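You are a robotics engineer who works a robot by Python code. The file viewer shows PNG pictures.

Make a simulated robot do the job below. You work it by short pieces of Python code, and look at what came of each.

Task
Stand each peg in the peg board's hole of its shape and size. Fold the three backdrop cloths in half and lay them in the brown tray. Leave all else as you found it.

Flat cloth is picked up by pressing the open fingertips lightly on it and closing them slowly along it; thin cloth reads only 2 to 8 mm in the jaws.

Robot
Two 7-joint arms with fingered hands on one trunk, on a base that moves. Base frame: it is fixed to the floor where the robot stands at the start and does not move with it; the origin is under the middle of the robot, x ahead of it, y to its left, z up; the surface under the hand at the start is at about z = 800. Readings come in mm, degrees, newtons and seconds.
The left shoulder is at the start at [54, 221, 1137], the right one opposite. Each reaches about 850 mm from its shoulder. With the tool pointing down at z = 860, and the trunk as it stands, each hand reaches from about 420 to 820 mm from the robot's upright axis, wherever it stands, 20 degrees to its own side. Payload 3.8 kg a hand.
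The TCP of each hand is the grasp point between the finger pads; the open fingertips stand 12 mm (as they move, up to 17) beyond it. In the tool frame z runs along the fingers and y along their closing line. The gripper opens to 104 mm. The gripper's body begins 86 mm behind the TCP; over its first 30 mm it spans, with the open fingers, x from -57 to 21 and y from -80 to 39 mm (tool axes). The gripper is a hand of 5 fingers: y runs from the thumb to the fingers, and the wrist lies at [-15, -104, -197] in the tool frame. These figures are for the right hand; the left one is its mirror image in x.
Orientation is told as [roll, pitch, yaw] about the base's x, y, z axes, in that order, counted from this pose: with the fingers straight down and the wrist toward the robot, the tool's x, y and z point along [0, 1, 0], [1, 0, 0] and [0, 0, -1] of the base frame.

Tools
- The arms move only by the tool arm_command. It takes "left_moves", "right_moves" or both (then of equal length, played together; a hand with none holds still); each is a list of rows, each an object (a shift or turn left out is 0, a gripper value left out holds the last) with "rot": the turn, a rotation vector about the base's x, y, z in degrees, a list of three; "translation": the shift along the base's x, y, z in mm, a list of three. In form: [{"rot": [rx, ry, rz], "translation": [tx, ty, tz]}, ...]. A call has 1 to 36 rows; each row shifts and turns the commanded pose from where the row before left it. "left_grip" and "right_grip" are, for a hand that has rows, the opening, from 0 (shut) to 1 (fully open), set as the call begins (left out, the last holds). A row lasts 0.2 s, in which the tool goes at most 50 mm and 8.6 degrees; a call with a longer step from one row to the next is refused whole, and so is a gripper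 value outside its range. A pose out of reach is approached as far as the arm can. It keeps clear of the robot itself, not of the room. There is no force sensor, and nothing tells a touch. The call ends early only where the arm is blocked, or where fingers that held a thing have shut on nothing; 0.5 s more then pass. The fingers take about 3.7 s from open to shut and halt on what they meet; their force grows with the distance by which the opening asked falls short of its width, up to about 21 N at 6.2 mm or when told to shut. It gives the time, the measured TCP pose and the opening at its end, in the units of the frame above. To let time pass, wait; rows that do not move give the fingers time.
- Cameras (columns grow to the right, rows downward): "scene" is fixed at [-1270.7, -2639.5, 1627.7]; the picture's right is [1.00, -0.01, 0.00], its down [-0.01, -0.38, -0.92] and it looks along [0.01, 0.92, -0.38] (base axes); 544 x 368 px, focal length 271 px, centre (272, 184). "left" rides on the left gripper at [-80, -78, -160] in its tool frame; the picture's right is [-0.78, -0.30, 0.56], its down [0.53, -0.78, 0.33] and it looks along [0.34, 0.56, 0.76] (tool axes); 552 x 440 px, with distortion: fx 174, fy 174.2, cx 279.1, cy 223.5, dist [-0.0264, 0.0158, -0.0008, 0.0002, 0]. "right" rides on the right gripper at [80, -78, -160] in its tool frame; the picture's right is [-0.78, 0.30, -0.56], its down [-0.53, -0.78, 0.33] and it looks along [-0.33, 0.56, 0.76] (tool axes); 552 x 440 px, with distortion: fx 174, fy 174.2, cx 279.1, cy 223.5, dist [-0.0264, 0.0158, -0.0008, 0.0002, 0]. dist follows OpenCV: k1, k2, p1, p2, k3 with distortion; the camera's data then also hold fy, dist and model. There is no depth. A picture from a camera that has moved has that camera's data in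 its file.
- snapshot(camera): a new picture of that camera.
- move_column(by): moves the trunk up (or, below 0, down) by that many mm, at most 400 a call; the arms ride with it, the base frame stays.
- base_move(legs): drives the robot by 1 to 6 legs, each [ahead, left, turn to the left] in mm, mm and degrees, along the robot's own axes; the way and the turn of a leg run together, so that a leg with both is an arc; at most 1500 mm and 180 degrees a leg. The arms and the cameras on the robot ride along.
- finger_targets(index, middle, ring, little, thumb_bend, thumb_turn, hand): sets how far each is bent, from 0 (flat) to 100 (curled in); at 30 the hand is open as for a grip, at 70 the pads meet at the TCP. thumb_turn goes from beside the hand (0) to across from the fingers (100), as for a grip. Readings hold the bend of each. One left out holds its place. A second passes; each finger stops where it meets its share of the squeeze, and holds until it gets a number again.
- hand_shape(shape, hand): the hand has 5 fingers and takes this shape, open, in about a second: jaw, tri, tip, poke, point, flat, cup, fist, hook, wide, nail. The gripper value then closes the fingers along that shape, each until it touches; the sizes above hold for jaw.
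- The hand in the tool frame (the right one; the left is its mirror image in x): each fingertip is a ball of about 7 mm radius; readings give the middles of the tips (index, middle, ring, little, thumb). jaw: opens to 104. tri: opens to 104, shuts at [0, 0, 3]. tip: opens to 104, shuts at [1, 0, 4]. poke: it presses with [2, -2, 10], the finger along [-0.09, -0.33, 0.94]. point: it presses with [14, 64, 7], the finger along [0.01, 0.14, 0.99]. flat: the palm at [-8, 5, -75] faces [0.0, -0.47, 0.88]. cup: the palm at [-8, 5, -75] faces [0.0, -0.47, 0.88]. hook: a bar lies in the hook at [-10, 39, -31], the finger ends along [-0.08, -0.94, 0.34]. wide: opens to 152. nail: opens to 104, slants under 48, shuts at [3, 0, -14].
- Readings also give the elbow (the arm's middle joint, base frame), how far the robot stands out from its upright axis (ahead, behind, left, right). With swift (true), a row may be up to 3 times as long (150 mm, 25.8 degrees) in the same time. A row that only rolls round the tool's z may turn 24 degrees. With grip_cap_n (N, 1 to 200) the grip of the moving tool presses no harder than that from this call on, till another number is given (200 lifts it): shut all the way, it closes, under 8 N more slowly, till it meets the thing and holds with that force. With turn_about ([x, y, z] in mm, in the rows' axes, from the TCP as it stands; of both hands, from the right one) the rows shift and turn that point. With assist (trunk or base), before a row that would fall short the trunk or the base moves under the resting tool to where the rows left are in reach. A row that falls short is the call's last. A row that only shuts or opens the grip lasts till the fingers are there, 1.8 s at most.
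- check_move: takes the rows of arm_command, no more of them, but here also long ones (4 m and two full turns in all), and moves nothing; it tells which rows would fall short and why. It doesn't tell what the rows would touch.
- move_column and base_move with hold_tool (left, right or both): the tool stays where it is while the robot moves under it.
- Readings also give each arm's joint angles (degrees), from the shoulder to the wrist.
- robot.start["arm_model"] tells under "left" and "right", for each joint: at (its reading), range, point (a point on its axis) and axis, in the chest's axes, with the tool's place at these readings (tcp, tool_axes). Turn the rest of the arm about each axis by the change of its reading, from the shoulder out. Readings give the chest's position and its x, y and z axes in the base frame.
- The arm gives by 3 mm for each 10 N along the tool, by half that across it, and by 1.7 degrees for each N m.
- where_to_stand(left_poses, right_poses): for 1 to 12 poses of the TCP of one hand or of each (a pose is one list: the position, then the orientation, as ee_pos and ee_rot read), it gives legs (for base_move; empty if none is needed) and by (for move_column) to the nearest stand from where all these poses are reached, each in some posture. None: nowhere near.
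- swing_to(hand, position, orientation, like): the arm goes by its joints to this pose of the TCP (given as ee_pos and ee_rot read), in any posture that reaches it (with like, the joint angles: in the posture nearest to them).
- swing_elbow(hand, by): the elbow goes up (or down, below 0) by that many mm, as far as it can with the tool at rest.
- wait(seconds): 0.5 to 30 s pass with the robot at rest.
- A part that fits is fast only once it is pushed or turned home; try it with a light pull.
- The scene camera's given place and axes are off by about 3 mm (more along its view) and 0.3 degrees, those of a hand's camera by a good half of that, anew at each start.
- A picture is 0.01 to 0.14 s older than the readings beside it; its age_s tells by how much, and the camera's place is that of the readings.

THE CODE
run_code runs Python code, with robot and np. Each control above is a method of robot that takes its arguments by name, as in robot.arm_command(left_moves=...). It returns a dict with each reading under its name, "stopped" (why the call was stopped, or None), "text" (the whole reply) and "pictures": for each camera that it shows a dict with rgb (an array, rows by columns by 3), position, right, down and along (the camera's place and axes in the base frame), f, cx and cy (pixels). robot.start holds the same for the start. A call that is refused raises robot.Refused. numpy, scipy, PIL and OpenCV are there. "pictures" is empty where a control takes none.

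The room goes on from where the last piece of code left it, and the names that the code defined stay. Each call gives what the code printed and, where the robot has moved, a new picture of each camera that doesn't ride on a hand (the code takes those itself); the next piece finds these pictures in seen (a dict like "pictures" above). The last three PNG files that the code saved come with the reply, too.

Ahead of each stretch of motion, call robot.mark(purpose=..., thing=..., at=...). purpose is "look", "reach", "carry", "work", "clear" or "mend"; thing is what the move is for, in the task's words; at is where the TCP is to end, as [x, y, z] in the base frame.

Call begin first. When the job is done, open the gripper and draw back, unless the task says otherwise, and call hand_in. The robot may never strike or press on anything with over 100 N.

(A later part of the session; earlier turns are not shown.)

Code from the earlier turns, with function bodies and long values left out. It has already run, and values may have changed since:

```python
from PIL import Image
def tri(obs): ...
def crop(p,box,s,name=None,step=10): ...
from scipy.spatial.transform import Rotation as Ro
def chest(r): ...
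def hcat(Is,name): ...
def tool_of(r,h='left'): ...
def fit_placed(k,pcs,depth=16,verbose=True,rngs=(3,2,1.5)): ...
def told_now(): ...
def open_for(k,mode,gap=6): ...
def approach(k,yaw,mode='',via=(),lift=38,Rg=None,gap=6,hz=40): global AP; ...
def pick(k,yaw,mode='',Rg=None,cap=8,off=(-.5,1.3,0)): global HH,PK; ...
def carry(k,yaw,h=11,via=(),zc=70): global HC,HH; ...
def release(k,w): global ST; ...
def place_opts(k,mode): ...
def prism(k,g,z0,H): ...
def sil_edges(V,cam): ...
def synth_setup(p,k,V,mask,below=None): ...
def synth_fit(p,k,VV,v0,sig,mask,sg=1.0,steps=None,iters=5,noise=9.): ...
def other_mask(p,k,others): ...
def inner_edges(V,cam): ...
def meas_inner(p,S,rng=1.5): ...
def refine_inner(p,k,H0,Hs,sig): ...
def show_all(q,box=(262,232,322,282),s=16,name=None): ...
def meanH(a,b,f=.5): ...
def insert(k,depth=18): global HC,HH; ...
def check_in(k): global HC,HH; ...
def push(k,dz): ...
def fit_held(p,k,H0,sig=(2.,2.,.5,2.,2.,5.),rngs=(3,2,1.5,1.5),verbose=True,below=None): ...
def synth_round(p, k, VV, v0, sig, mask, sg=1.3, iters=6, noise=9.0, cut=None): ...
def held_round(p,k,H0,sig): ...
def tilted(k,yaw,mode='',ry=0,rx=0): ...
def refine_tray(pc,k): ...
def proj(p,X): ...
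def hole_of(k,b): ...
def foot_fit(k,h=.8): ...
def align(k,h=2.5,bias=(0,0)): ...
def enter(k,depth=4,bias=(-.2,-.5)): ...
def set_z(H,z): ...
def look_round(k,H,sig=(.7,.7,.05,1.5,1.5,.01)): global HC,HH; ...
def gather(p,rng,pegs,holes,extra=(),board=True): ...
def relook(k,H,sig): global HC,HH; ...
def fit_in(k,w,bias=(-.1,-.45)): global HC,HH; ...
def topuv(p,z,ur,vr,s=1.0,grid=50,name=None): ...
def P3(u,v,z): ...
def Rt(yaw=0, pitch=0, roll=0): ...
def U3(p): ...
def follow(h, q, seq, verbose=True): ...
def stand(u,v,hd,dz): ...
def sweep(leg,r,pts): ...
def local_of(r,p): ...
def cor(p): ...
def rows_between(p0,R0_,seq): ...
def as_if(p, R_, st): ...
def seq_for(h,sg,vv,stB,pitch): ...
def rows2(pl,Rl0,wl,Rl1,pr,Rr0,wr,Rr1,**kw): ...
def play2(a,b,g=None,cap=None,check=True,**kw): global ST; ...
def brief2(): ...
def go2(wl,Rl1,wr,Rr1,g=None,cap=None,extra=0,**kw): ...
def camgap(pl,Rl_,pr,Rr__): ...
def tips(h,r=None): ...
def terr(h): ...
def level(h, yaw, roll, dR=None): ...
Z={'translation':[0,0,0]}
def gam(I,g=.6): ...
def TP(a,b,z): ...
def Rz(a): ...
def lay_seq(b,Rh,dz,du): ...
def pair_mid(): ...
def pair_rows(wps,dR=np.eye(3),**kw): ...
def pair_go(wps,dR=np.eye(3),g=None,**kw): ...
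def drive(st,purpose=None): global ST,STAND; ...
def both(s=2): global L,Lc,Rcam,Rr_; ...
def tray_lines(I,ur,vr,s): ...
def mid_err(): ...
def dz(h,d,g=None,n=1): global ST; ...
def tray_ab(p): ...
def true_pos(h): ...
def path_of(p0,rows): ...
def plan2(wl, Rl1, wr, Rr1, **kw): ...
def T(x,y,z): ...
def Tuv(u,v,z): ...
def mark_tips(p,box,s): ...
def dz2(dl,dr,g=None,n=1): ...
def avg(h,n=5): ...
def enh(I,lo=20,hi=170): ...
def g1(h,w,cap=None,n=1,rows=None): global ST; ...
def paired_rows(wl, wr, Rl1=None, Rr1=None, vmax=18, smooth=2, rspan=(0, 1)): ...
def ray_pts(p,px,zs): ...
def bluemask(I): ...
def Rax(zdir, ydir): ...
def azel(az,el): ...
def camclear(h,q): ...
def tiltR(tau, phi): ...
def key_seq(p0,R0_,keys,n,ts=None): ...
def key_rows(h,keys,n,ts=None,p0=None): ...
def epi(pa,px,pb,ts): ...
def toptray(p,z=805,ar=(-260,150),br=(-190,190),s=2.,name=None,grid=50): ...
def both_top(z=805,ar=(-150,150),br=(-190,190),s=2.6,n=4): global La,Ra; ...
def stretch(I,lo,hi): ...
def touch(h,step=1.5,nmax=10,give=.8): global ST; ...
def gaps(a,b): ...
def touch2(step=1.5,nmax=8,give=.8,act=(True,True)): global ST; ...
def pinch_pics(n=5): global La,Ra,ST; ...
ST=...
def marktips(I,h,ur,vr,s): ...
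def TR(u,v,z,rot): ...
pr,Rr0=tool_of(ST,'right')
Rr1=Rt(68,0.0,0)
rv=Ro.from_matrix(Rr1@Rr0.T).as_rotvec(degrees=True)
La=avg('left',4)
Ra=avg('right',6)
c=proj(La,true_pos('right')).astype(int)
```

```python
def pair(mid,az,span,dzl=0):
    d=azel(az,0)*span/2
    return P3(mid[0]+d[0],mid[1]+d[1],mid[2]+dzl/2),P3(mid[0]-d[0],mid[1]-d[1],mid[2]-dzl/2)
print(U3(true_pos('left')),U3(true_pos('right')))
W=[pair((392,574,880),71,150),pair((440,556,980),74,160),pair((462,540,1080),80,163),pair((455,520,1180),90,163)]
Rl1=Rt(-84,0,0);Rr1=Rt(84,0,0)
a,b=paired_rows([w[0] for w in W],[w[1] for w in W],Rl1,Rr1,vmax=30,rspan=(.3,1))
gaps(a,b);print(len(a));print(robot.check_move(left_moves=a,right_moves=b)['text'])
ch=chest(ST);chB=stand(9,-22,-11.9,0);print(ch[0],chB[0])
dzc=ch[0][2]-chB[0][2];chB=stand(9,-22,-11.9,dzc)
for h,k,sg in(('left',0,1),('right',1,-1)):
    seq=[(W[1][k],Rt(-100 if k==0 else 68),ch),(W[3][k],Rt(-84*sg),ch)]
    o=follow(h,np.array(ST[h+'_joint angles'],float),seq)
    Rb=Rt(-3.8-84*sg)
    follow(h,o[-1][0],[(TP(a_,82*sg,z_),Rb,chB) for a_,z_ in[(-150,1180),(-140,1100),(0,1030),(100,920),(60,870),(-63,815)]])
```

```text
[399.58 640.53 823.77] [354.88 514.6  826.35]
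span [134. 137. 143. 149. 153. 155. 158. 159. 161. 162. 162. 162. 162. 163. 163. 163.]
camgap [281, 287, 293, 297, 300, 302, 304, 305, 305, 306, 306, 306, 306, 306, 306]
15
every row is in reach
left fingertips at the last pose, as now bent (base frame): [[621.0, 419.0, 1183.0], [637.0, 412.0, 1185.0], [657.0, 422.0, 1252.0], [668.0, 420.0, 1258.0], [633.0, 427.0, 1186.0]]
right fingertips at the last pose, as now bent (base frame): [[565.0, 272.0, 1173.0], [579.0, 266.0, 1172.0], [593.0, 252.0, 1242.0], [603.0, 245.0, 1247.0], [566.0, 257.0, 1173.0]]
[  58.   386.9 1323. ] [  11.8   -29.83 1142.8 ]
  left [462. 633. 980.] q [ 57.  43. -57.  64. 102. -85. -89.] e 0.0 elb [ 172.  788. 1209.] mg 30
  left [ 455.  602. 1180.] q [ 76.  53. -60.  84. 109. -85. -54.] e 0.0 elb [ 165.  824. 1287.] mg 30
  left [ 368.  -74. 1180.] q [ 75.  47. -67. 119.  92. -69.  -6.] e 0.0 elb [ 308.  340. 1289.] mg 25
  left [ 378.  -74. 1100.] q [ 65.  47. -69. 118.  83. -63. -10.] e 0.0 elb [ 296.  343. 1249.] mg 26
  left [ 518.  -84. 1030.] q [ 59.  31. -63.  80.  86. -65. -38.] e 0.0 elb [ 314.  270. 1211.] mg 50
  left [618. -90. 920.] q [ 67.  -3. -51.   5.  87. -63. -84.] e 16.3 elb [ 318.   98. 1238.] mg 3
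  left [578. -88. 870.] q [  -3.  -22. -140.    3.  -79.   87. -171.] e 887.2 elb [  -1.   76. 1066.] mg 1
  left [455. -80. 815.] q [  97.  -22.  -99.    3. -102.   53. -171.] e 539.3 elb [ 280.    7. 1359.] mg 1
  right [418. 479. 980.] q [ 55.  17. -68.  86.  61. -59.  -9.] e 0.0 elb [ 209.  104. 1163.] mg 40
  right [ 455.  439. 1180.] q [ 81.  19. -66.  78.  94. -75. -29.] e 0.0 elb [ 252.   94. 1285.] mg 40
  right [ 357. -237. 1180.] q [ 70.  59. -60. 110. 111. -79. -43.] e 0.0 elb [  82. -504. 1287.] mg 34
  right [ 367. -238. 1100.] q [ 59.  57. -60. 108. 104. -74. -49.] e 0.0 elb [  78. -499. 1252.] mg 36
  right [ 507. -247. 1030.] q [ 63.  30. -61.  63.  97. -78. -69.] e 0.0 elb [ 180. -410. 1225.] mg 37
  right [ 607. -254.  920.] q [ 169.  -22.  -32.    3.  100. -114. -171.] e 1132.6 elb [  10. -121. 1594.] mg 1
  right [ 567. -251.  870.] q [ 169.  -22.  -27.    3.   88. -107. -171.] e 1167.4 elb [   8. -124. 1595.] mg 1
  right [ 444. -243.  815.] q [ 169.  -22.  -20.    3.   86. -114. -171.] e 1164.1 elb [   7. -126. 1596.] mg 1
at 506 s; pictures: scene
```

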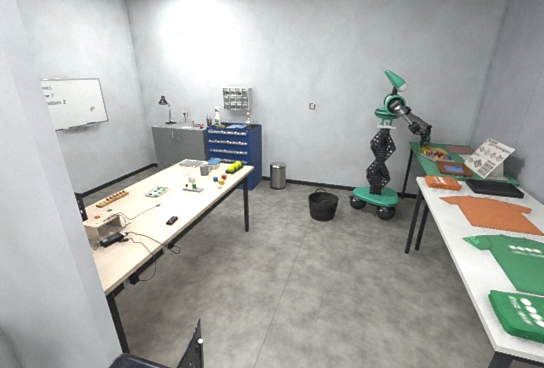

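```python
qL=np.array([76,53,-60,84,109,-85,-54.]);qR=np.array([81,19,-66,78,94,-75,-29.])
for dd in(-70,-110,-150):
  for yw in (84,65):
    chB=stand(9,-22,-11.9,dzc+dd);print('dd',dd,'yaw',yw)
    for h,q0,sg in(('left',qL,1),('right',qR,-1)):
        Rb=Rt(-3.8-yw*sg)
        o=follow(h,q0,[(TP(a_,82*sg,z_),Rb,chB) for a_,z_ in[(-150,1180),(-140,1100),(0,1030),(100,920),(90,875),(20,850),(-63,815)]],verbose=False)
        print('  ',h,[(round(x[1]),round(x[3]),round(x[0][3])) for x in o],U3(o[1][2]).round())
```

```text
dd -70 yaw 84
   left [(0, 24, 120), (0, 22, 122), (0, 47, 89), (0, 38, 44), (0, 36, 43), (0, 47, 69), (0, 55, 88)] [ 323.  343. 1217.]
   right [(0, 30, 111), (0, 32, 112), (0, 35, 74), (40, 35, 39), (26, 7, 9), (1103, 1, 3), (1090, 1, 3)] [  94. -511. 1211.]
dd -70 yaw 65
   left [(0, 18, 126), (0, 16, 128), (0, 46, 98), (0, 45, 61), (0, 43, 59), (0, 52, 80), (0, 49, 95)] [ 320.  350. 1235.]
   right [(0, 26, 118), (0, 24, 120), (0, 44, 85), (0, 31, 33), (0, 29, 31), (0, 51, 64), (0, 58, 85)] [  70. -521. 1216.]
dd -110 yaw 84
   left [(0, 26, 118), (0, 22, 122), (0, 45, 92), (0, 43, 55), (0, 42, 55), (0, 52, 78), (0, 48, 96)] [ 336.  340. 1198.]
   right [(0, 27, 109), (0, 31, 113), (0, 33, 78), (3, 9, 11), (2, 9, 11), (0, 40, 61), (0, 47, 84)] [ 106. -515. 1186.]
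dd -110 yaw 65
   left [(0, 20, 124), (0, 15, 129), (0, 43, 101), (0, 49, 69), (0, 48, 69), (0, 56, 88), (0, 41, 103)] [ 332.  347. 1218.]
   right [(0, 27, 117), (0, 23, 121), (0, 42, 88), (0, 43, 47), (0, 42, 47), (0, 50, 74), (0, 50, 94)] [  81. -525. 1191.]
dd -150 yaw 84
   left [(0, 29, 115), (0, 22, 122), (0, 42, 94), (0, 44, 62), (0, 46, 64), (0, 51, 85), (0, 41, 103)] [ 349.  334. 1177.]
   right [(0, 23, 107), (0, 31, 113), (0, 31, 80), (0, 30, 33), (0, 33, 37), (0, 39, 70), (0, 46, 92)] [ 120. -517. 1161.]
dd -150 yaw 65
   left [(0, 23, 121), (0, 16, 128), (0, 41, 103), (0, 53, 75), (0, 52, 76), (0, 50, 94), (0, 34, 110)] [ 343.  342. 1198.]
   right [(0, 29, 114), (0, 24, 120), (0, 40, 91), (0, 42, 56), (0, 45, 57), (0, 49, 81), (0, 43, 101)] [  96. -527. 1165.]
at 506 s; pictures: none, as the robot has not moved
```

```python
W=[pair((392,574,880),71,148),pair((440,556,980),75,158),pair((458,535,1085),84,160),pair((440,490,1200),97,160)]
Rl1=Rt(-72,0,0);Rr1=Rt(88,0,0)
robot.mark(purpose='carry',thing='yellow backdrop cloth',at=[float(v) for v in W[-1][0]])
a,b=paired_rows([w[0] for w in W],[w[1] for w in W],Rl1,Rr1,vmax=28,rspan=(.2,1))
if gaps(a,b)>90:play2(a,b)
La=avg('left',4);Ra=avg('right',4)
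hcat([gam(Image.fromarray(La['rgb']),.8),gam(Image.fromarray(Ra['rgb']),.8)],'a.png')
hcat([gam(crop(La,(240,205,340,305),6),.65),gam(crop(Ra,(220,205,320,305),6),.65)],'b.png')
sc=robot.snapshot(camera='scene')['pictures']['scene'];crop(sc,(380,90,470,190),8).save('c.png')
```

```text
span [134. 136. 141. 146. 150. 153. 155. 157. 158. 158. 159. 159. 159. 159. 159. 159. 160. 160.]
camgap [280, 285, 291, 294, 296, 297, 297, 297, 297, 296, 295, 293, 292, 291, 290, 290, 290]
left uvz [ 437.1  569.7 1207. ] rpy [0.3, 0.0, -90.7] w 3.1 q [ 99.  60. -88.  96. 117. -69. -38.] elb [ 142.  844. 1349.] bend [70.0, 69.0, 100.0, 100.0, 71.0, 100.0]
right uvz [ 450.8  407.3 1197. ] rpy [0.5, -0.3, 69.2] w 0.0 q [ 79.  21. -60.  79.  95. -82. -34.] elb [ 248.   81. 1280.] bend [71.0, 70.0, 100.0, 100.0, 70.0, 100.0]
t 509.8 chest z 1322.6 out [560.0, 380.0, 530.0, 380.0]
at 511 s; pictures: scene, a.png, b.png, c.png
```

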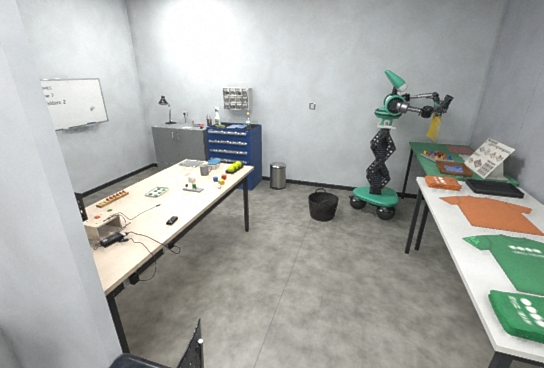

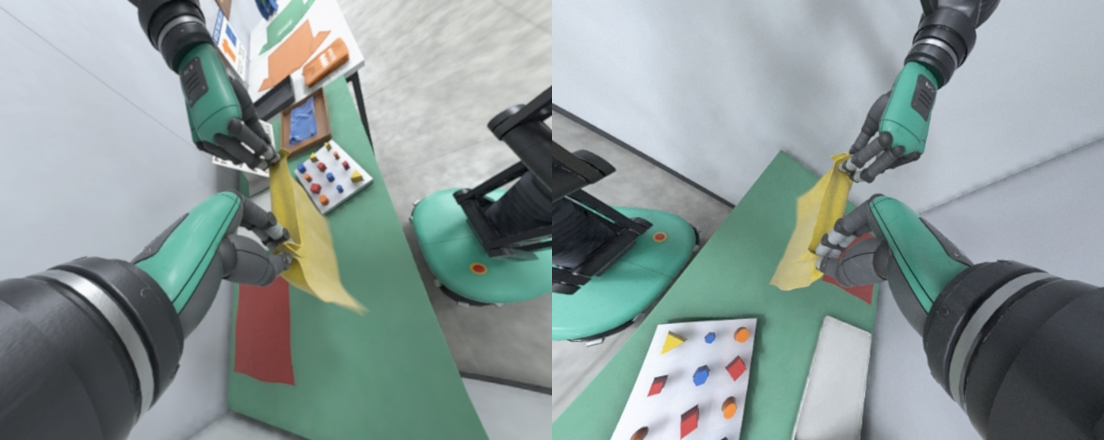

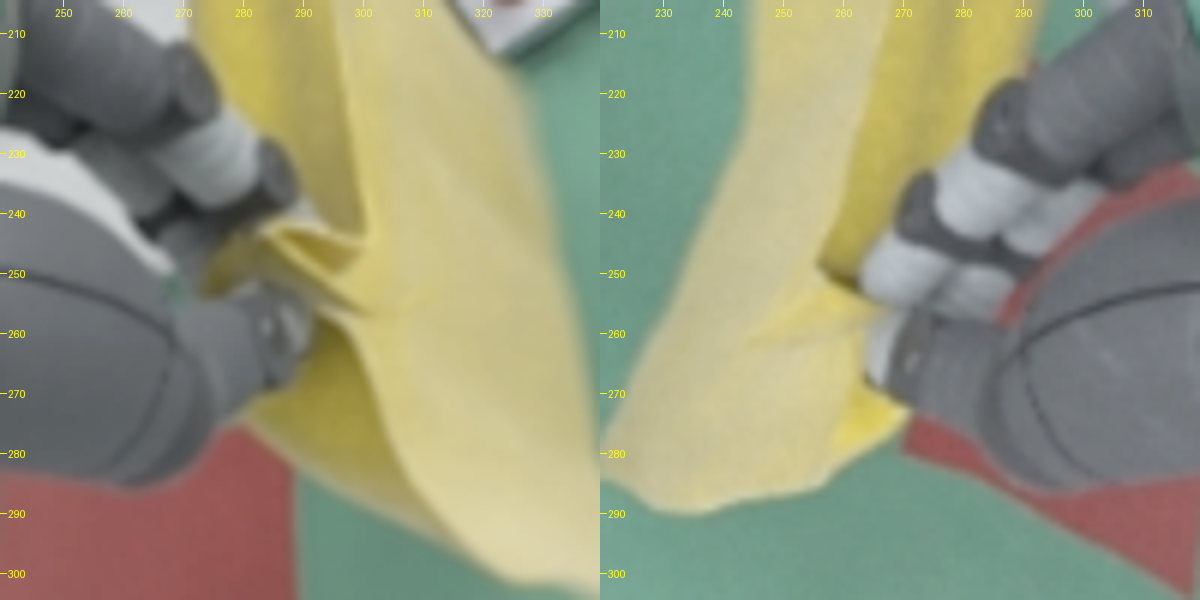

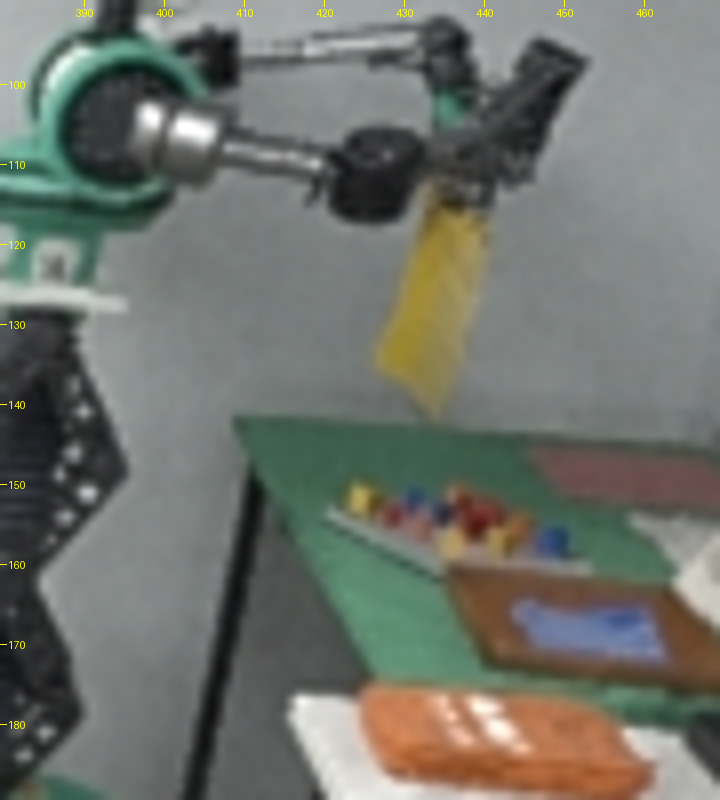

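```python
robot.mark(purpose='carry',thing='yellow backdrop cloth',at=[float(v) for v in P3(500,55,1200)])
drive((9,-22,-11.9))
La=avg('left',3);Ra=avg('right',3)
hcat([gam(Image.fromarray(La['rgb']),.8),gam(Image.fromarray(Ra['rgb']),.8)],'a.png')
hcat([gam(crop(La,(240,205,340,305),6),.65),gam(crop(Ra,(220,205,320,305),6),.65)],'b.png')
sc=robot.snapshot(camera='scene')['pictures']['scene'];crop(sc,(390,90,480,190),8).save('c.png')
print(tray_ab(true_pos('left')),tray_ab(true_pos('right')))
```

```text
stand [ 10. -28.] -11.9 None
left uvz [ 516.3   57.2 1206.5] rpy [0.3, 0.1, -102.4] w 3.1 q [ 99.  60. -88.  96. 117. -69. -38.] elb [ 282.  386. 1349.] bend [70.0, 69.0, 100.0, 100.0, 71.0, 100.0]
right uvz [ 497.4 -104.7 1196.5] rpy [0.4, -0.1, 57.7] w 0.0 q [ 79.  21. -61.  79.  95. -82. -34.] elb [ 233. -382. 1280.] bend [71.0, 70.0, 100.0, 100.0, 70.0, 100.0]
t 513.7 chest z 1322.7 out [560.0, 380.0, 520.0, 380.0] 
[ -12.3   222.71 1199.22] [ -21.04   63.16 1198.53]
at 514 s; pictures: scene, a.png, b.png, c.png
```

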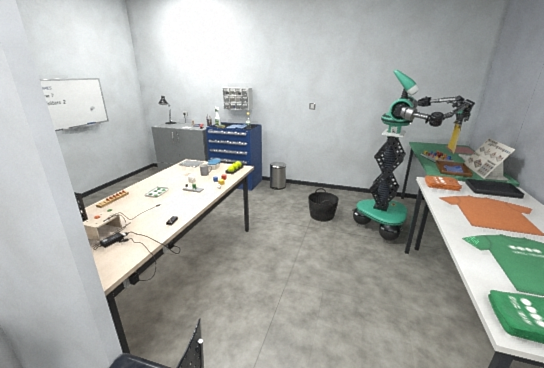

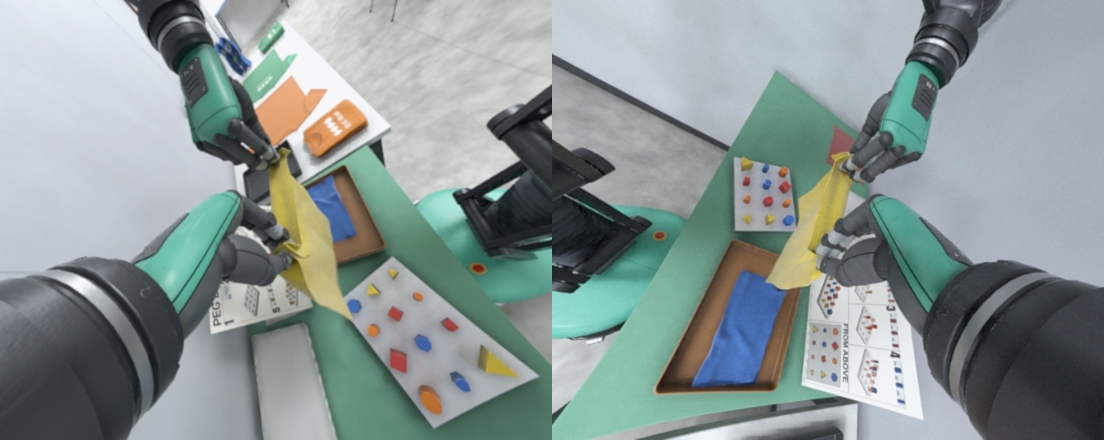

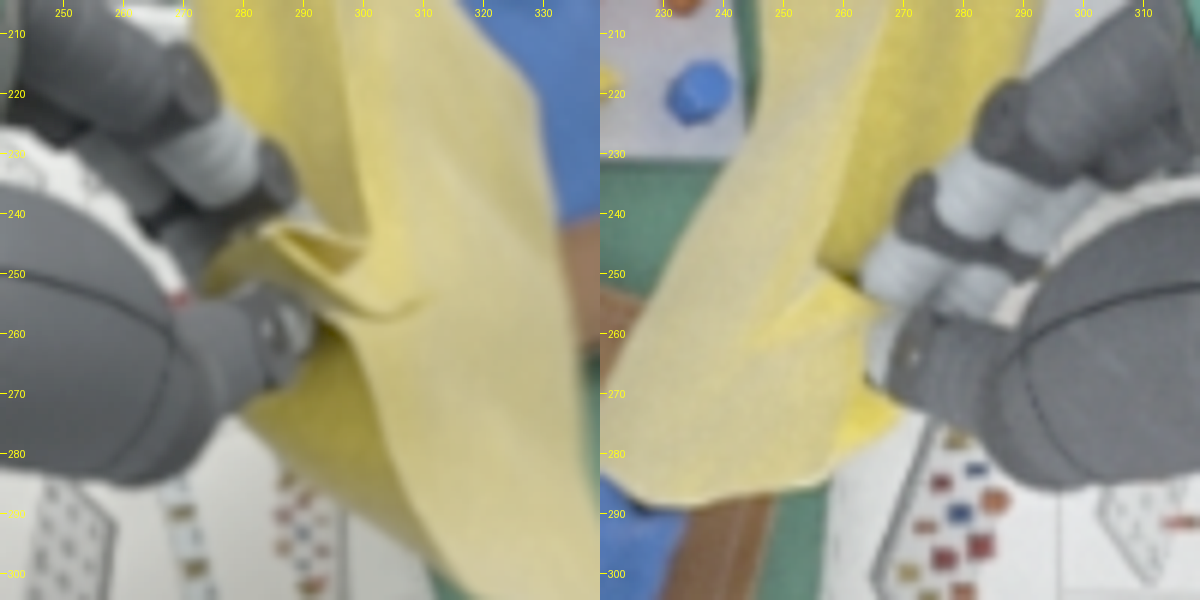

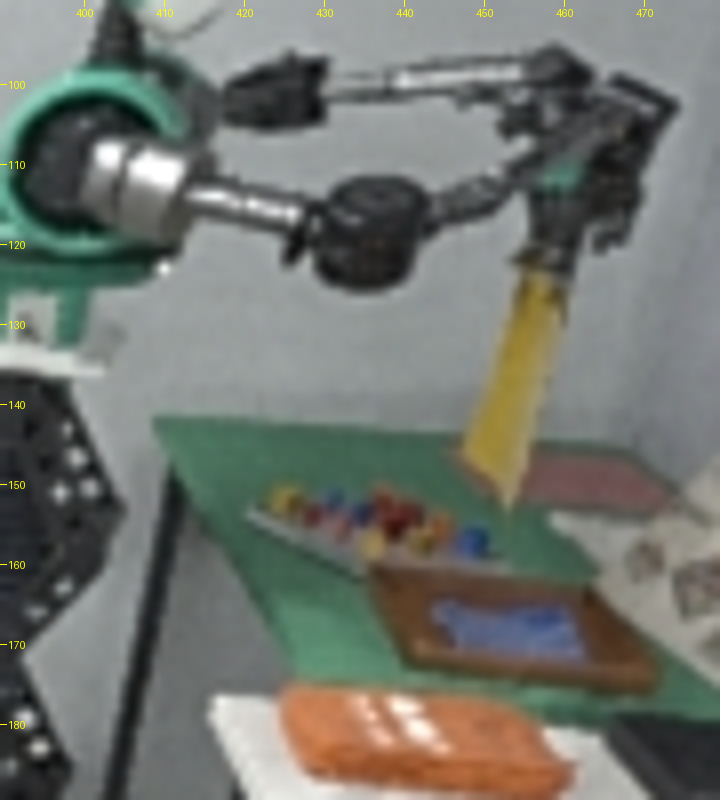

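```python
La=avg('left',5);Ra=avg('right',5)
hcat([gam(crop(La,(260,135,380,335),5),.8),gam(crop(Ra,(200,135,320,335),5),.8)],'a.png')
hcat([gam(toptray(La,828,(-170,170),(-220,220),1.6),.8),gam(toptray(Ra,828,(-170,170),(-220,220),1.6),.8)],'b.png')
```

```text
at 515 s; pictures: a.png, b.png
```

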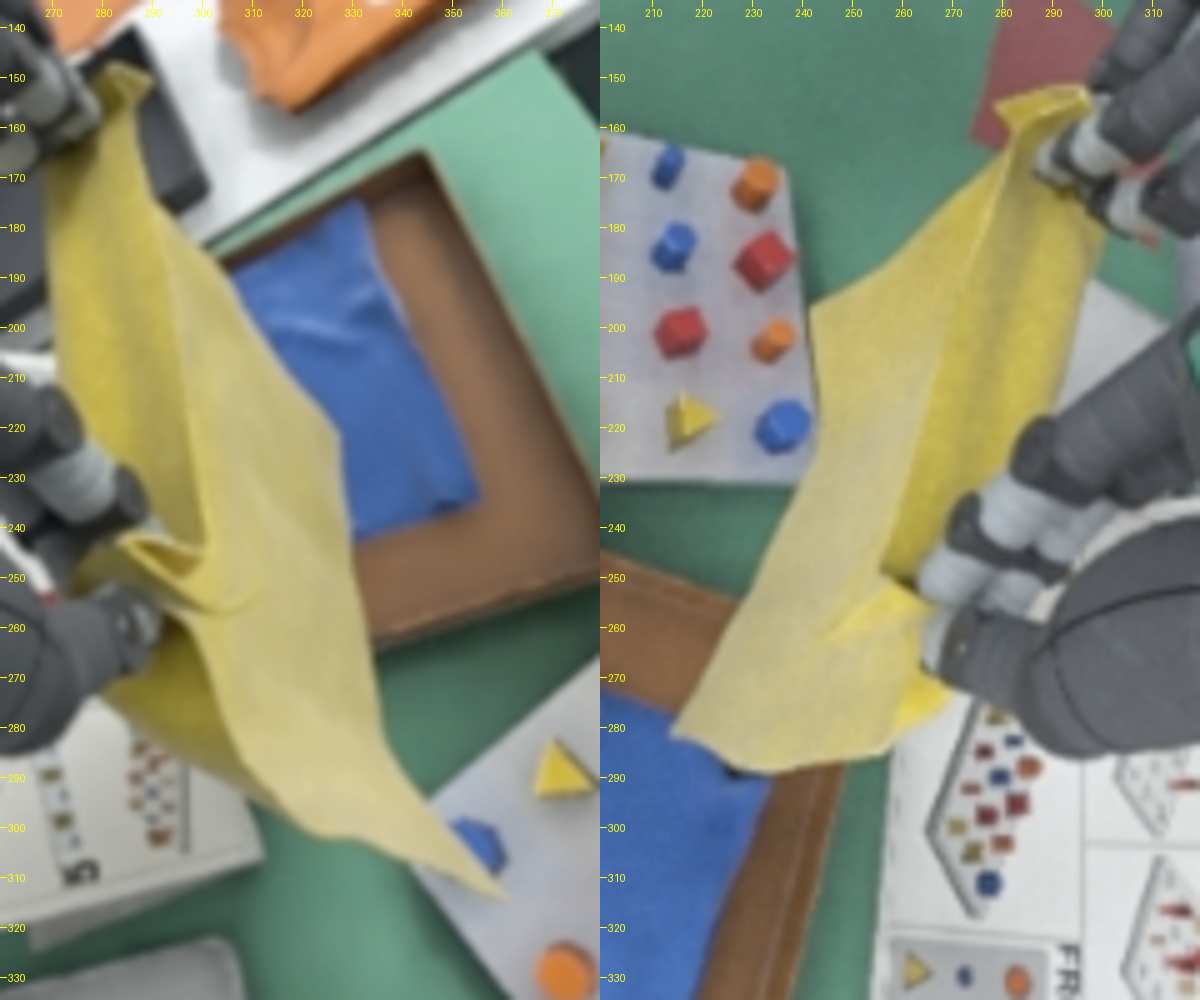

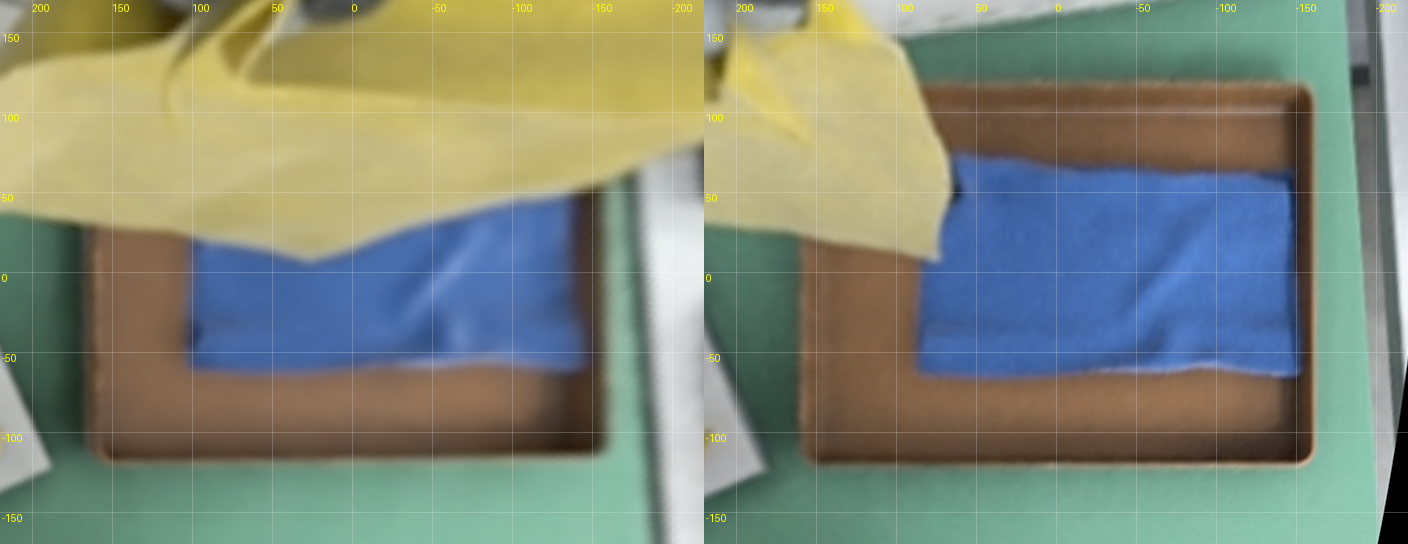

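```python
for n,a_,b_ in [('BL',(361,314.5),(241.5,196)),('BR',(327.5,220),(213.5,281)),('TL',(310,252),(279,156)),('TR',(289.5,150.5),(244.5,261.5))]:
    X,e=tri([(La,np.array(a_,float)),(Ra,np.array(b_,float))]);print(n,tray_ab(X).round(1),e)
print(tray_ab(true_pos('left')),tray_ab(true_pos('right')))
```

```text
BL [-21.2 303.2 939.9] [array([ 0.6, -0.1]), array([0.4, 0.2])]
BR [-11.1  62.9 910.6] [array([ 0., -0.]), array([0., 0.])]
TL [ -38.7  228.5 1186.9] [array([ 1.1, -0.2]), array([0.7, 0.2])]
TR [ -42.9   54.2 1174.7] [array([ 0.4, -0.1]), array([0.6, 0.2])]
[ -12.3   222.71 1199.22] [ -21.04   63.16 1198.53]
at 515 s; pictures: none, as the robot has not moved
```

```python
def tp2(a,bm,z,span=160,dzl=0,dal=0):
    return TP(a+dal/2,bm+span/2,z+dzl/2),TP(a-dal/2,bm-span/2,z-dzl/2)
W=[tp2(-128,-8,1196,159,-20,4)]
robot.mark(purpose='carry',thing='yellow backdrop cloth',at=[float(v) for v in tp2(-128,-8,1121)[0]])
a,b=paired_rows([w[0] for w in W],[w[1] for w in W],Rt(-3.8-76),Rt(-3.8+78),vmax=20)
if gaps(a,b)>90 and play2(a,b):
    ST=robot.move_column(by=-75);brief2()
La=avg('left',4);Ra=avg('right',4)
hcat([gam(crop(La,(260,135,380,335),5),.8),gam(crop(Ra,(200,135,320,335),5),.8)],'a.png')
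sc=robot.snapshot(camera='scene')['pictures']['scene'];crop(sc,(400,100,480,190),9).save('c.png')
print(tray_ab(true_pos('left')),tray_ab(true_pos('right')))
```

```text
span [160. 160. 160. 160. 160. 160. 160. 160. 160. 160. 160. 160. 160.]
camgap [289, 288, 287, 286, 285, 283, 282, 281, 280, 279, 279, 278]
left uvz [ 393.1  -85.  1193.6] rpy [0.2, 0.1, -98.5] w 3.1 q [103.  49. -91. 119.  99. -56.   2.] elb [ 314.  339. 1368.] bend [70.0, 69.0, 100.0, 100.0, 71.0, 100.0]
right uvz [ 378.5 -244.9 1204.5] rpy [0.1, -0.2, 55.5] w 0.0 q [ 68.  55. -49. 109. 106. -84. -34.] elb [ 105. -504. 1269.] bend [71.0, 70.0, 100.0, 100.0, 70.0, 100.0]
t 518.3 chest z 1322.6 out [470.0, 380.0, 480.0, 530.0] 
left uvz [ 393.3  -85.  1119.7] rpy [0.2, -0.1, -98.5] w 3.1 q [ 75.  44. -58. 121.  85. -76.   5.] elb [ 333.  319. 1189.] bend [70.0, 69.0, 100.0, 100.0, 71.0, 100.0]
right uvz [ 379.3 -245.8 1130.7] rpy [0.0, -0.1, 55.5] w 0.0 q [ 58.  48. -32. 112.  99. -94. -31.] elb [ 127. -487. 1146.] bend [71.0, 70.0, 100.0, 100.0, 70.0, 100.0]
t 519.8 chest z 1247.0 out [470.0, 380.0, 480.0, 510.0] 
[-125.83   72.77 1113.95] [-129.08  -85.78 1132.31]
at 521 s; pictures: scene, a.png, c.png
```

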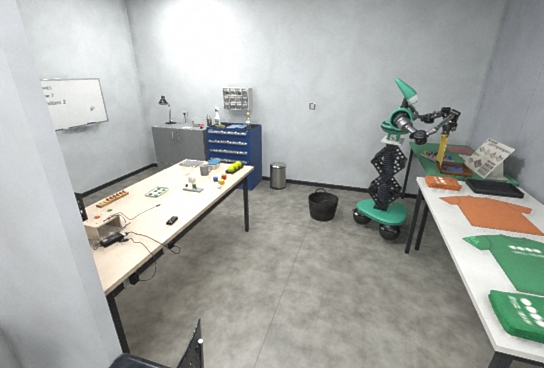

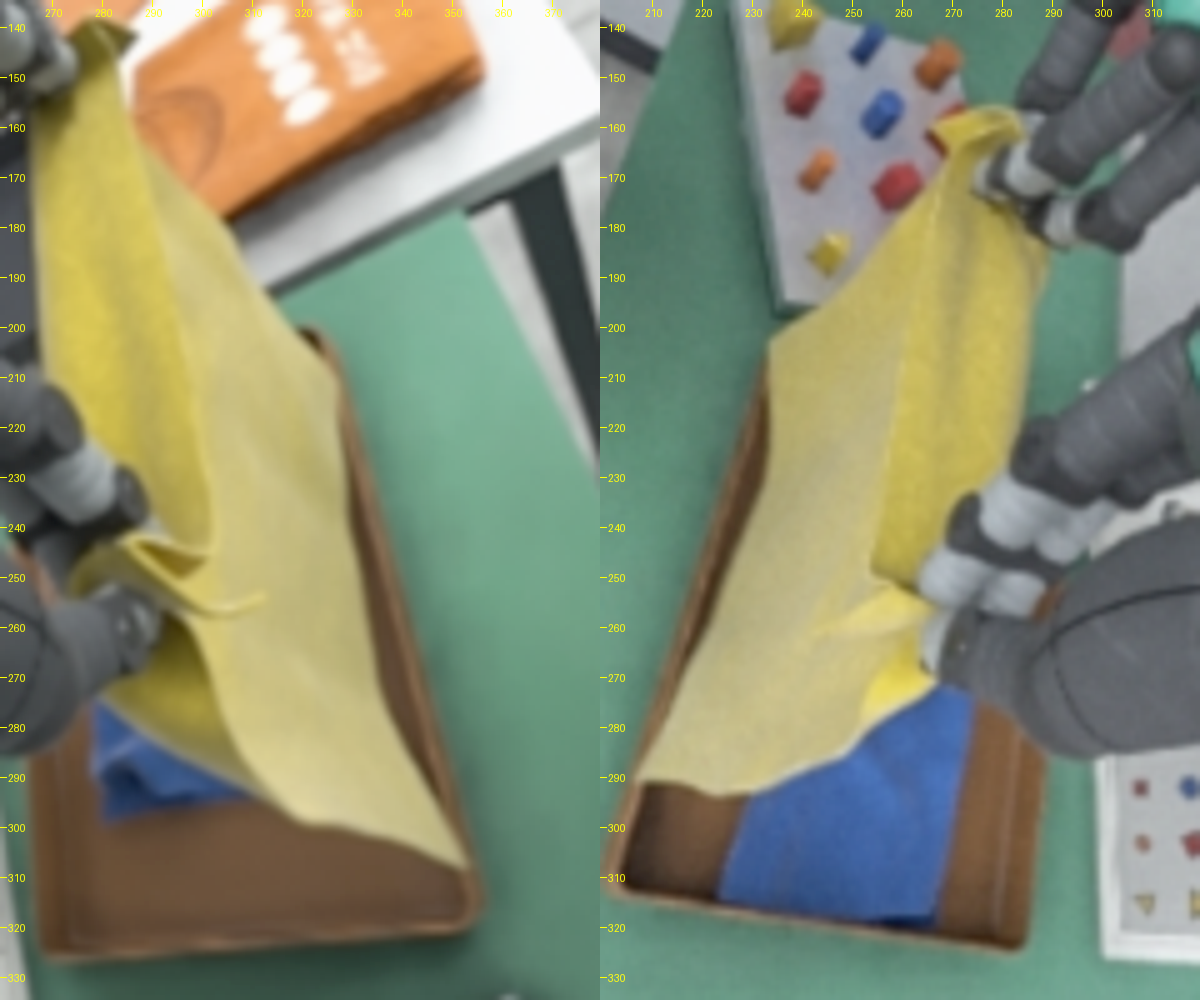

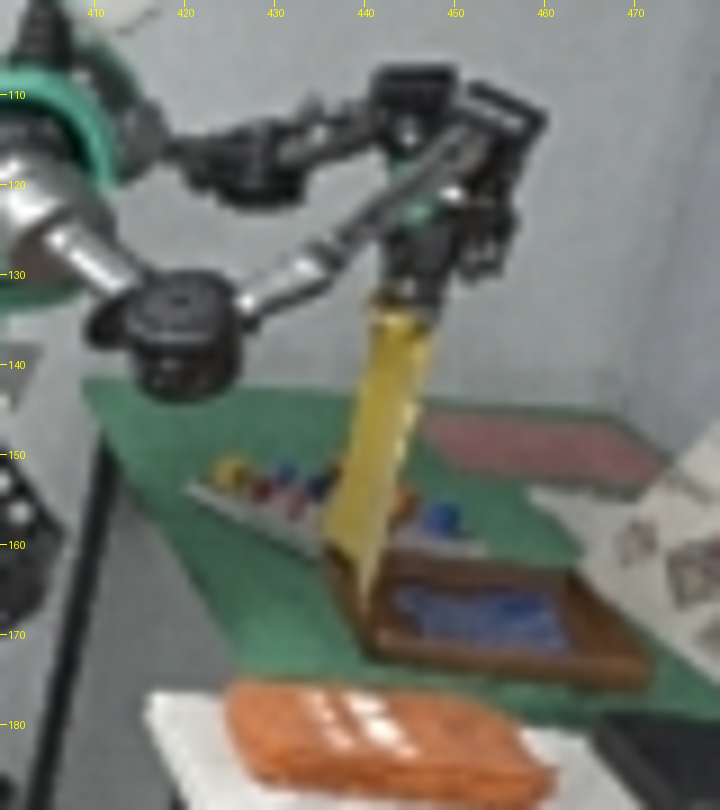

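```python
for n,a_,b_ in [('BL',(353.5,308.5),(233.5,202.5)),('BR',(327.5,209.5),(206.5,291))]:
    X,e=tri([(La,np.array(a_,float)),(Ra,np.array(b_,float))]);print(n,tray_ab(X).round(1),e)
hcat([gam(toptray(La,845,(-170,170),(-220,220),1.6),.8),gam(toptray(Ra,845,(-170,170),(-220,220),1.6),.8)],'b.png')
```

```text
BL [-128.5  137.9  845.5] [array([ 1. , -0.1]), array([0.7, 0.2])]
BR [-125.8 -112.9  840.1] [array([-0.,  0.]), array([-0., -0.])]
at 521 s; pictures: b.png
```

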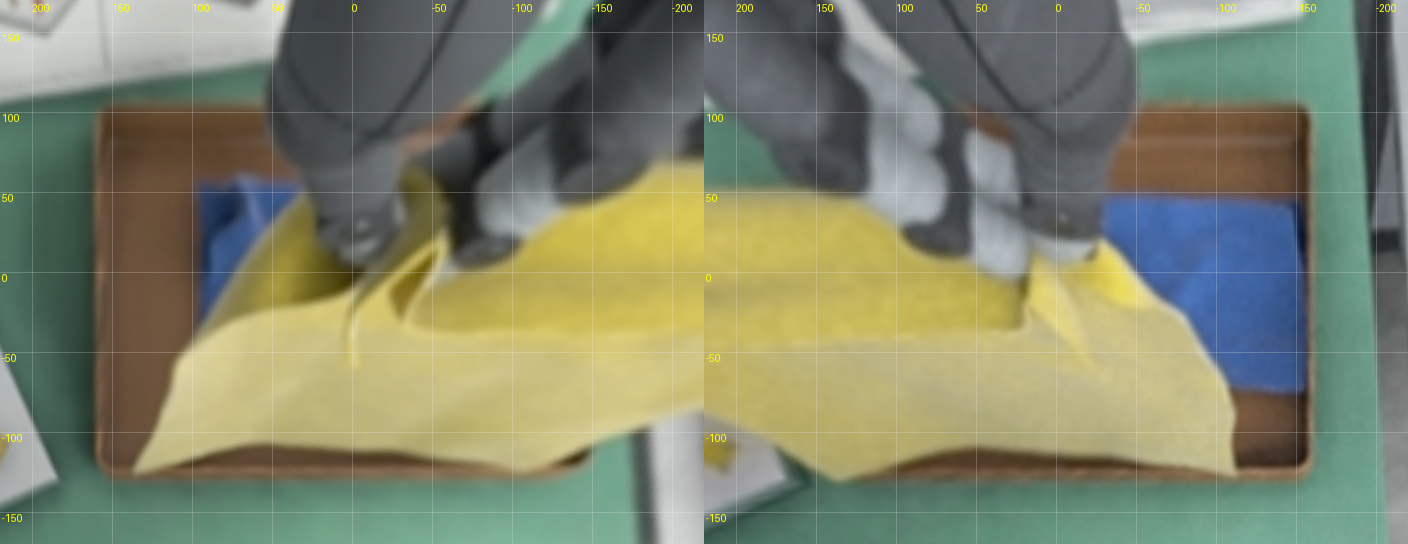

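```python
def tpr(a,bm,zr,span=160,dzl=-21,dal=3):
    return TP(a+dal,bm+span/2,zr+dzl),TP(a,bm-span/2,zr)
W=[tpr(-106,-17,1116),tpr(-93,-18,1094),tpr(-20,-18,1033)]
robot.mark(purpose='work',thing='yellow backdrop cloth: lay it in the brown tray and fold it',at=[float(v) for v in W[-1][0]])
a,b=paired_rows([w[0] for w in W],[w[1] for w in W],Rt(-3.8-73),Rt(-3.8+74),vmax=11)
if gaps(a,b)>90:play2(a,b)
both_top(805,(-150,150),(-190,190),2.2)
sc=robot.snapshot(camera='scene')['pictures']['scene'];crop(sc,(420,120,490,185),11).save('c.png')
print(tray_ab(true_pos('left')),tray_ab(true_pos('right')))
```

```text
span [160. 160. 160. 161. 161. 161. 161. 161. 161. 161. 161. 161. 161. 161. 161. 161. 161.]
camgap [278, 278, 277, 277, 276, 275, 274, 273, 272, 272, 271, 270, 269, 268, 268, 267]
left uvz [ 500.6 -102.4 1016.8] rpy [0.0, 0.1, -95.6] w 3.1 q [ 68.  36. -64.  98.  78. -67. -11.] elb [ 337.  286. 1151.] bend [70.0, 69.0, 100.0, 100.0, 71.0, 100.0]
right uvz [ 486.3 -265.1 1030.7] rpy [-0.1, 0.0, 51.7] w 0.0 q [ 58.  37. -40.  87.  86. -86. -46.] elb [ 163. -448. 1122.] bend [71.0, 71.0, 100.0, 100.0, 70.0, 100.0]
t 524.8 chest z 1246.9 out [580.0, 380.0, 450.0, 460.0] 
[ -19.58   62.44 1009.34] [ -20.22  -97.2  1033.08]
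at 525 s; pictures: scene, a.png, b.png, c.png
```

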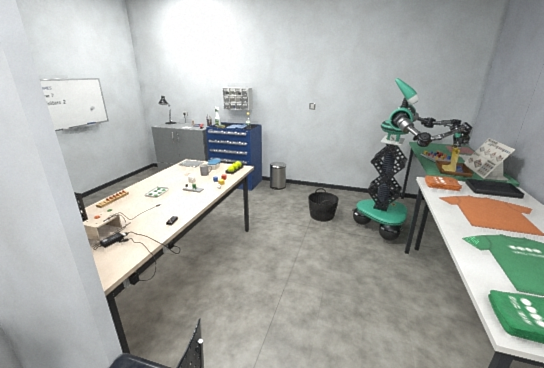

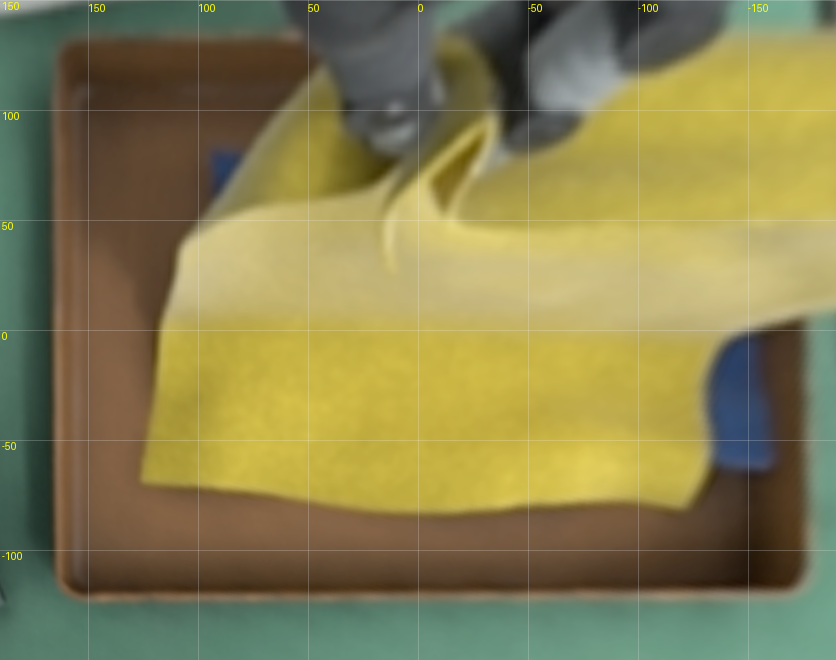

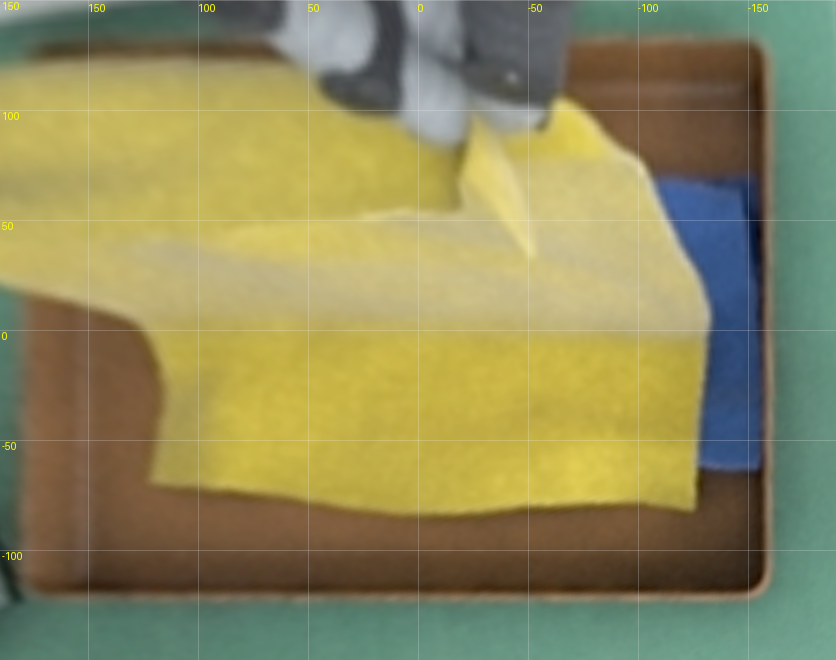

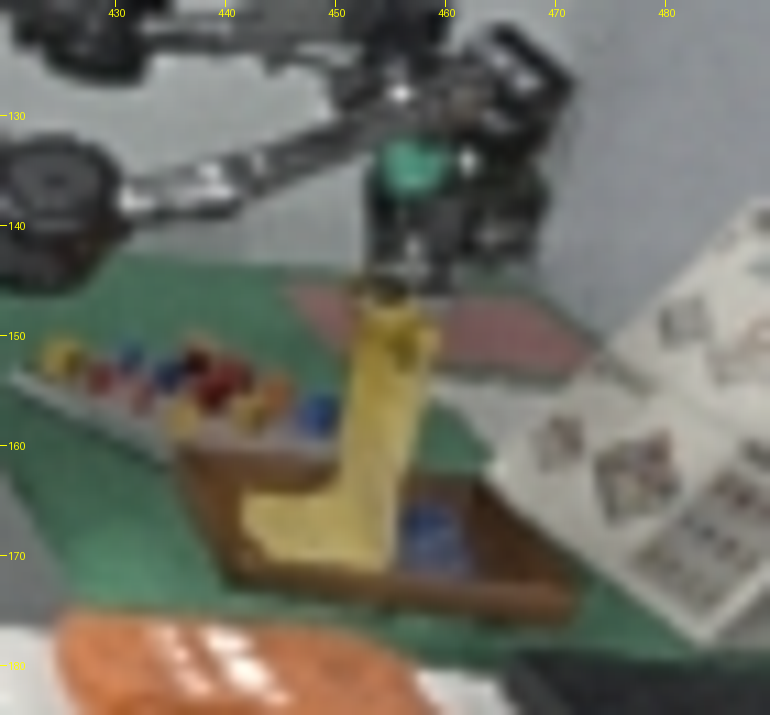

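```python
W=[tpr(72,-22,945,160,-20,8),tpr(58,-22,910,160,-16,12)]
a,b=paired_rows([w[0] for w in W],[w[1] for w in W],Rt(-3.8-68),Rt(-3.8+66),vmax=13)
if gaps(a,b)>90:play2(a,b)
both_top(808,(-150,150),(-190,190),2.2)
sc=robot.snapshot(camera='scene')['pictures']['scene'];crop(sc,(420,120,490,185),11).save('c.png')
print(tray_ab(true_pos('left')),tray_ab(true_pos('right')))
```

```text
span [161. 161. 161. 161. 161. 161. 161. 161. 161. 161. 161. 161. 161. 161. 161. 161.]
camgap [267, 266, 264, 263, 261, 259, 257, 256, 254, 252, 250, 249, 247, 246, 245]
left uvz [ 589.8 -113.   901.1] rpy [-0.2, 0.1, -90.3] w 3.1 q [ 64.  24. -66.  67.  77. -55. -27.] elb [ 341.  225. 1119.] bend [70.0, 69.0, 100.0, 100.0, 71.0, 100.0]
right uvz [ 564.2 -276.3  907.3] rpy [0.1, 0.1, 43.4] w 0.0 q [ 58.  24. -44.  58.  79. -74. -59.] elb [ 200. -394. 1102.] bend [71.0, 71.0, 100.0, 100.0, 70.0, 100.0]
t 528.3 chest z 1245.9 out [660.0, 380.0, 390.0, 400.0] 
[ 68.58  57.7  893.03] [  59.47 -102.79  910.15]
at 528 s; pictures: scene, a.png, b.png, c.png
```

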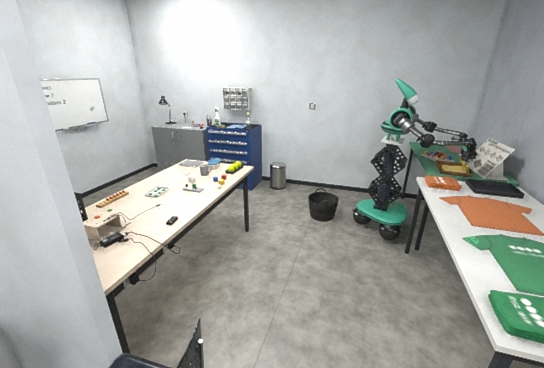

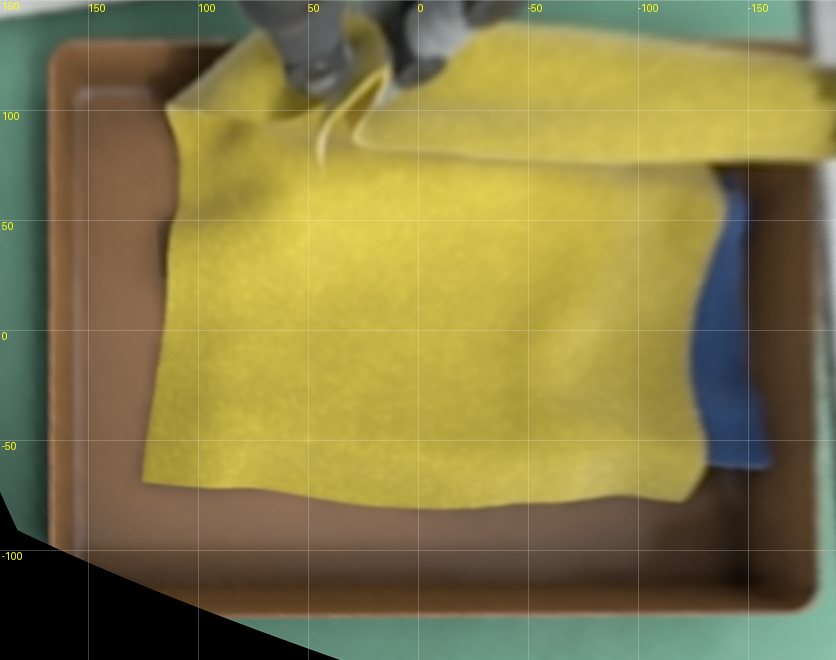

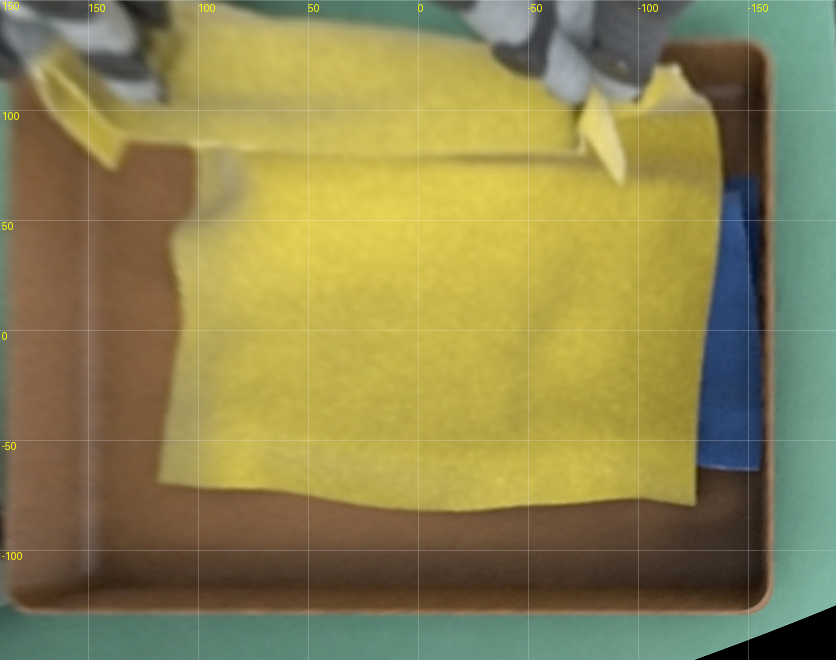

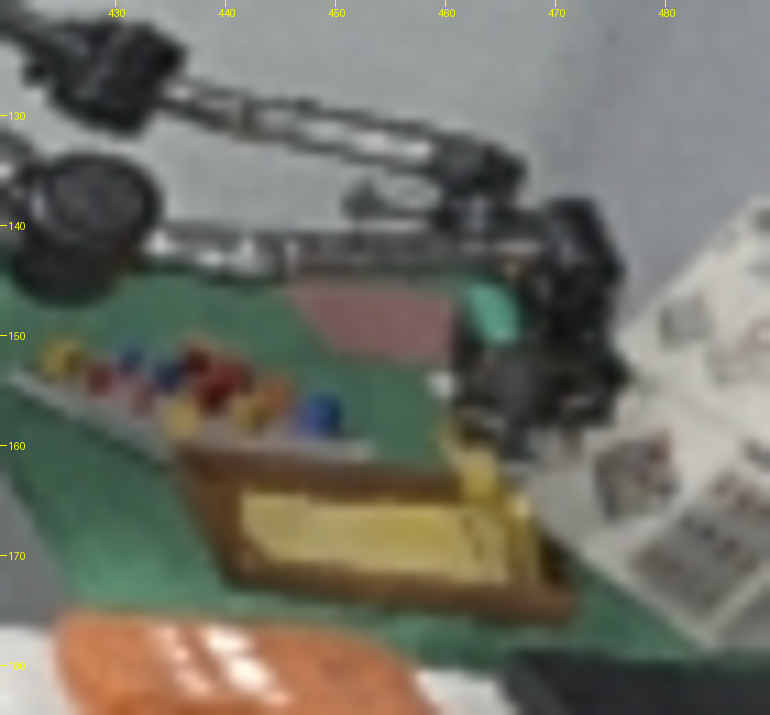

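```python
W=[tpr(32,-21,878,161,-11,13),tpr(-5,-20,851,162,-5,13),tpr(-38,-19,833,163,0,13)]
robot.mark(purpose='work',thing='yellow backdrop cloth: fold it in half',at=[float(v) for v in W[-1][0]])
a,b=paired_rows([w[0] for w in W],[w[1] for w in W],Rt(-3.8-79),Rt(-3.8+80),vmax=11)
if gaps(a,b)>90:play2(a,b)
both_top(810,(-150,150),(-190,190),2.2)
sc=robot.snapshot(camera='scene')['pictures']['scene'];crop(sc,(420,120,490,185),11).save('c.png')
print(tray_ab(true_pos('left')),tray_ab(true_pos('right')))
```

```text
span [162. 162. 162. 162. 162. 162. 162. 162. 162. 163. 163. 163. 163. 163. 164.]
camgap [247, 250, 254, 258, 262, 266, 270, 274, 277, 281, 285, 289, 291, 292]
left uvz [ 497.1 -101.8  841.1] rpy [0.3, -0.2, -101.7] w 3.1 q [ 54.  32. -70.  84.  76. -50. -31.] elb [ 312.  271. 1088.] bend [70.0, 69.0, 100.0, 100.0, 71.0, 100.0]
right uvz [ 466.7 -267.8  830.1] rpy [-0.3, 0.1, 57.1] w 0.0 q [ 42.  34. -45.  75.  83. -72. -69.] elb [ 131. -426. 1060.] bend [69.0, 73.0, 100.0, 100.0, 70.0, 100.0]
t 531.7 chest z 1246.4 out [560.0, 380.0, 430.0, 440.0] 
[-25.71  62.66 834.36] [ -38.25 -101.01  832.93]
at 532 s; pictures: scene, a.png, b.png, c.png
```

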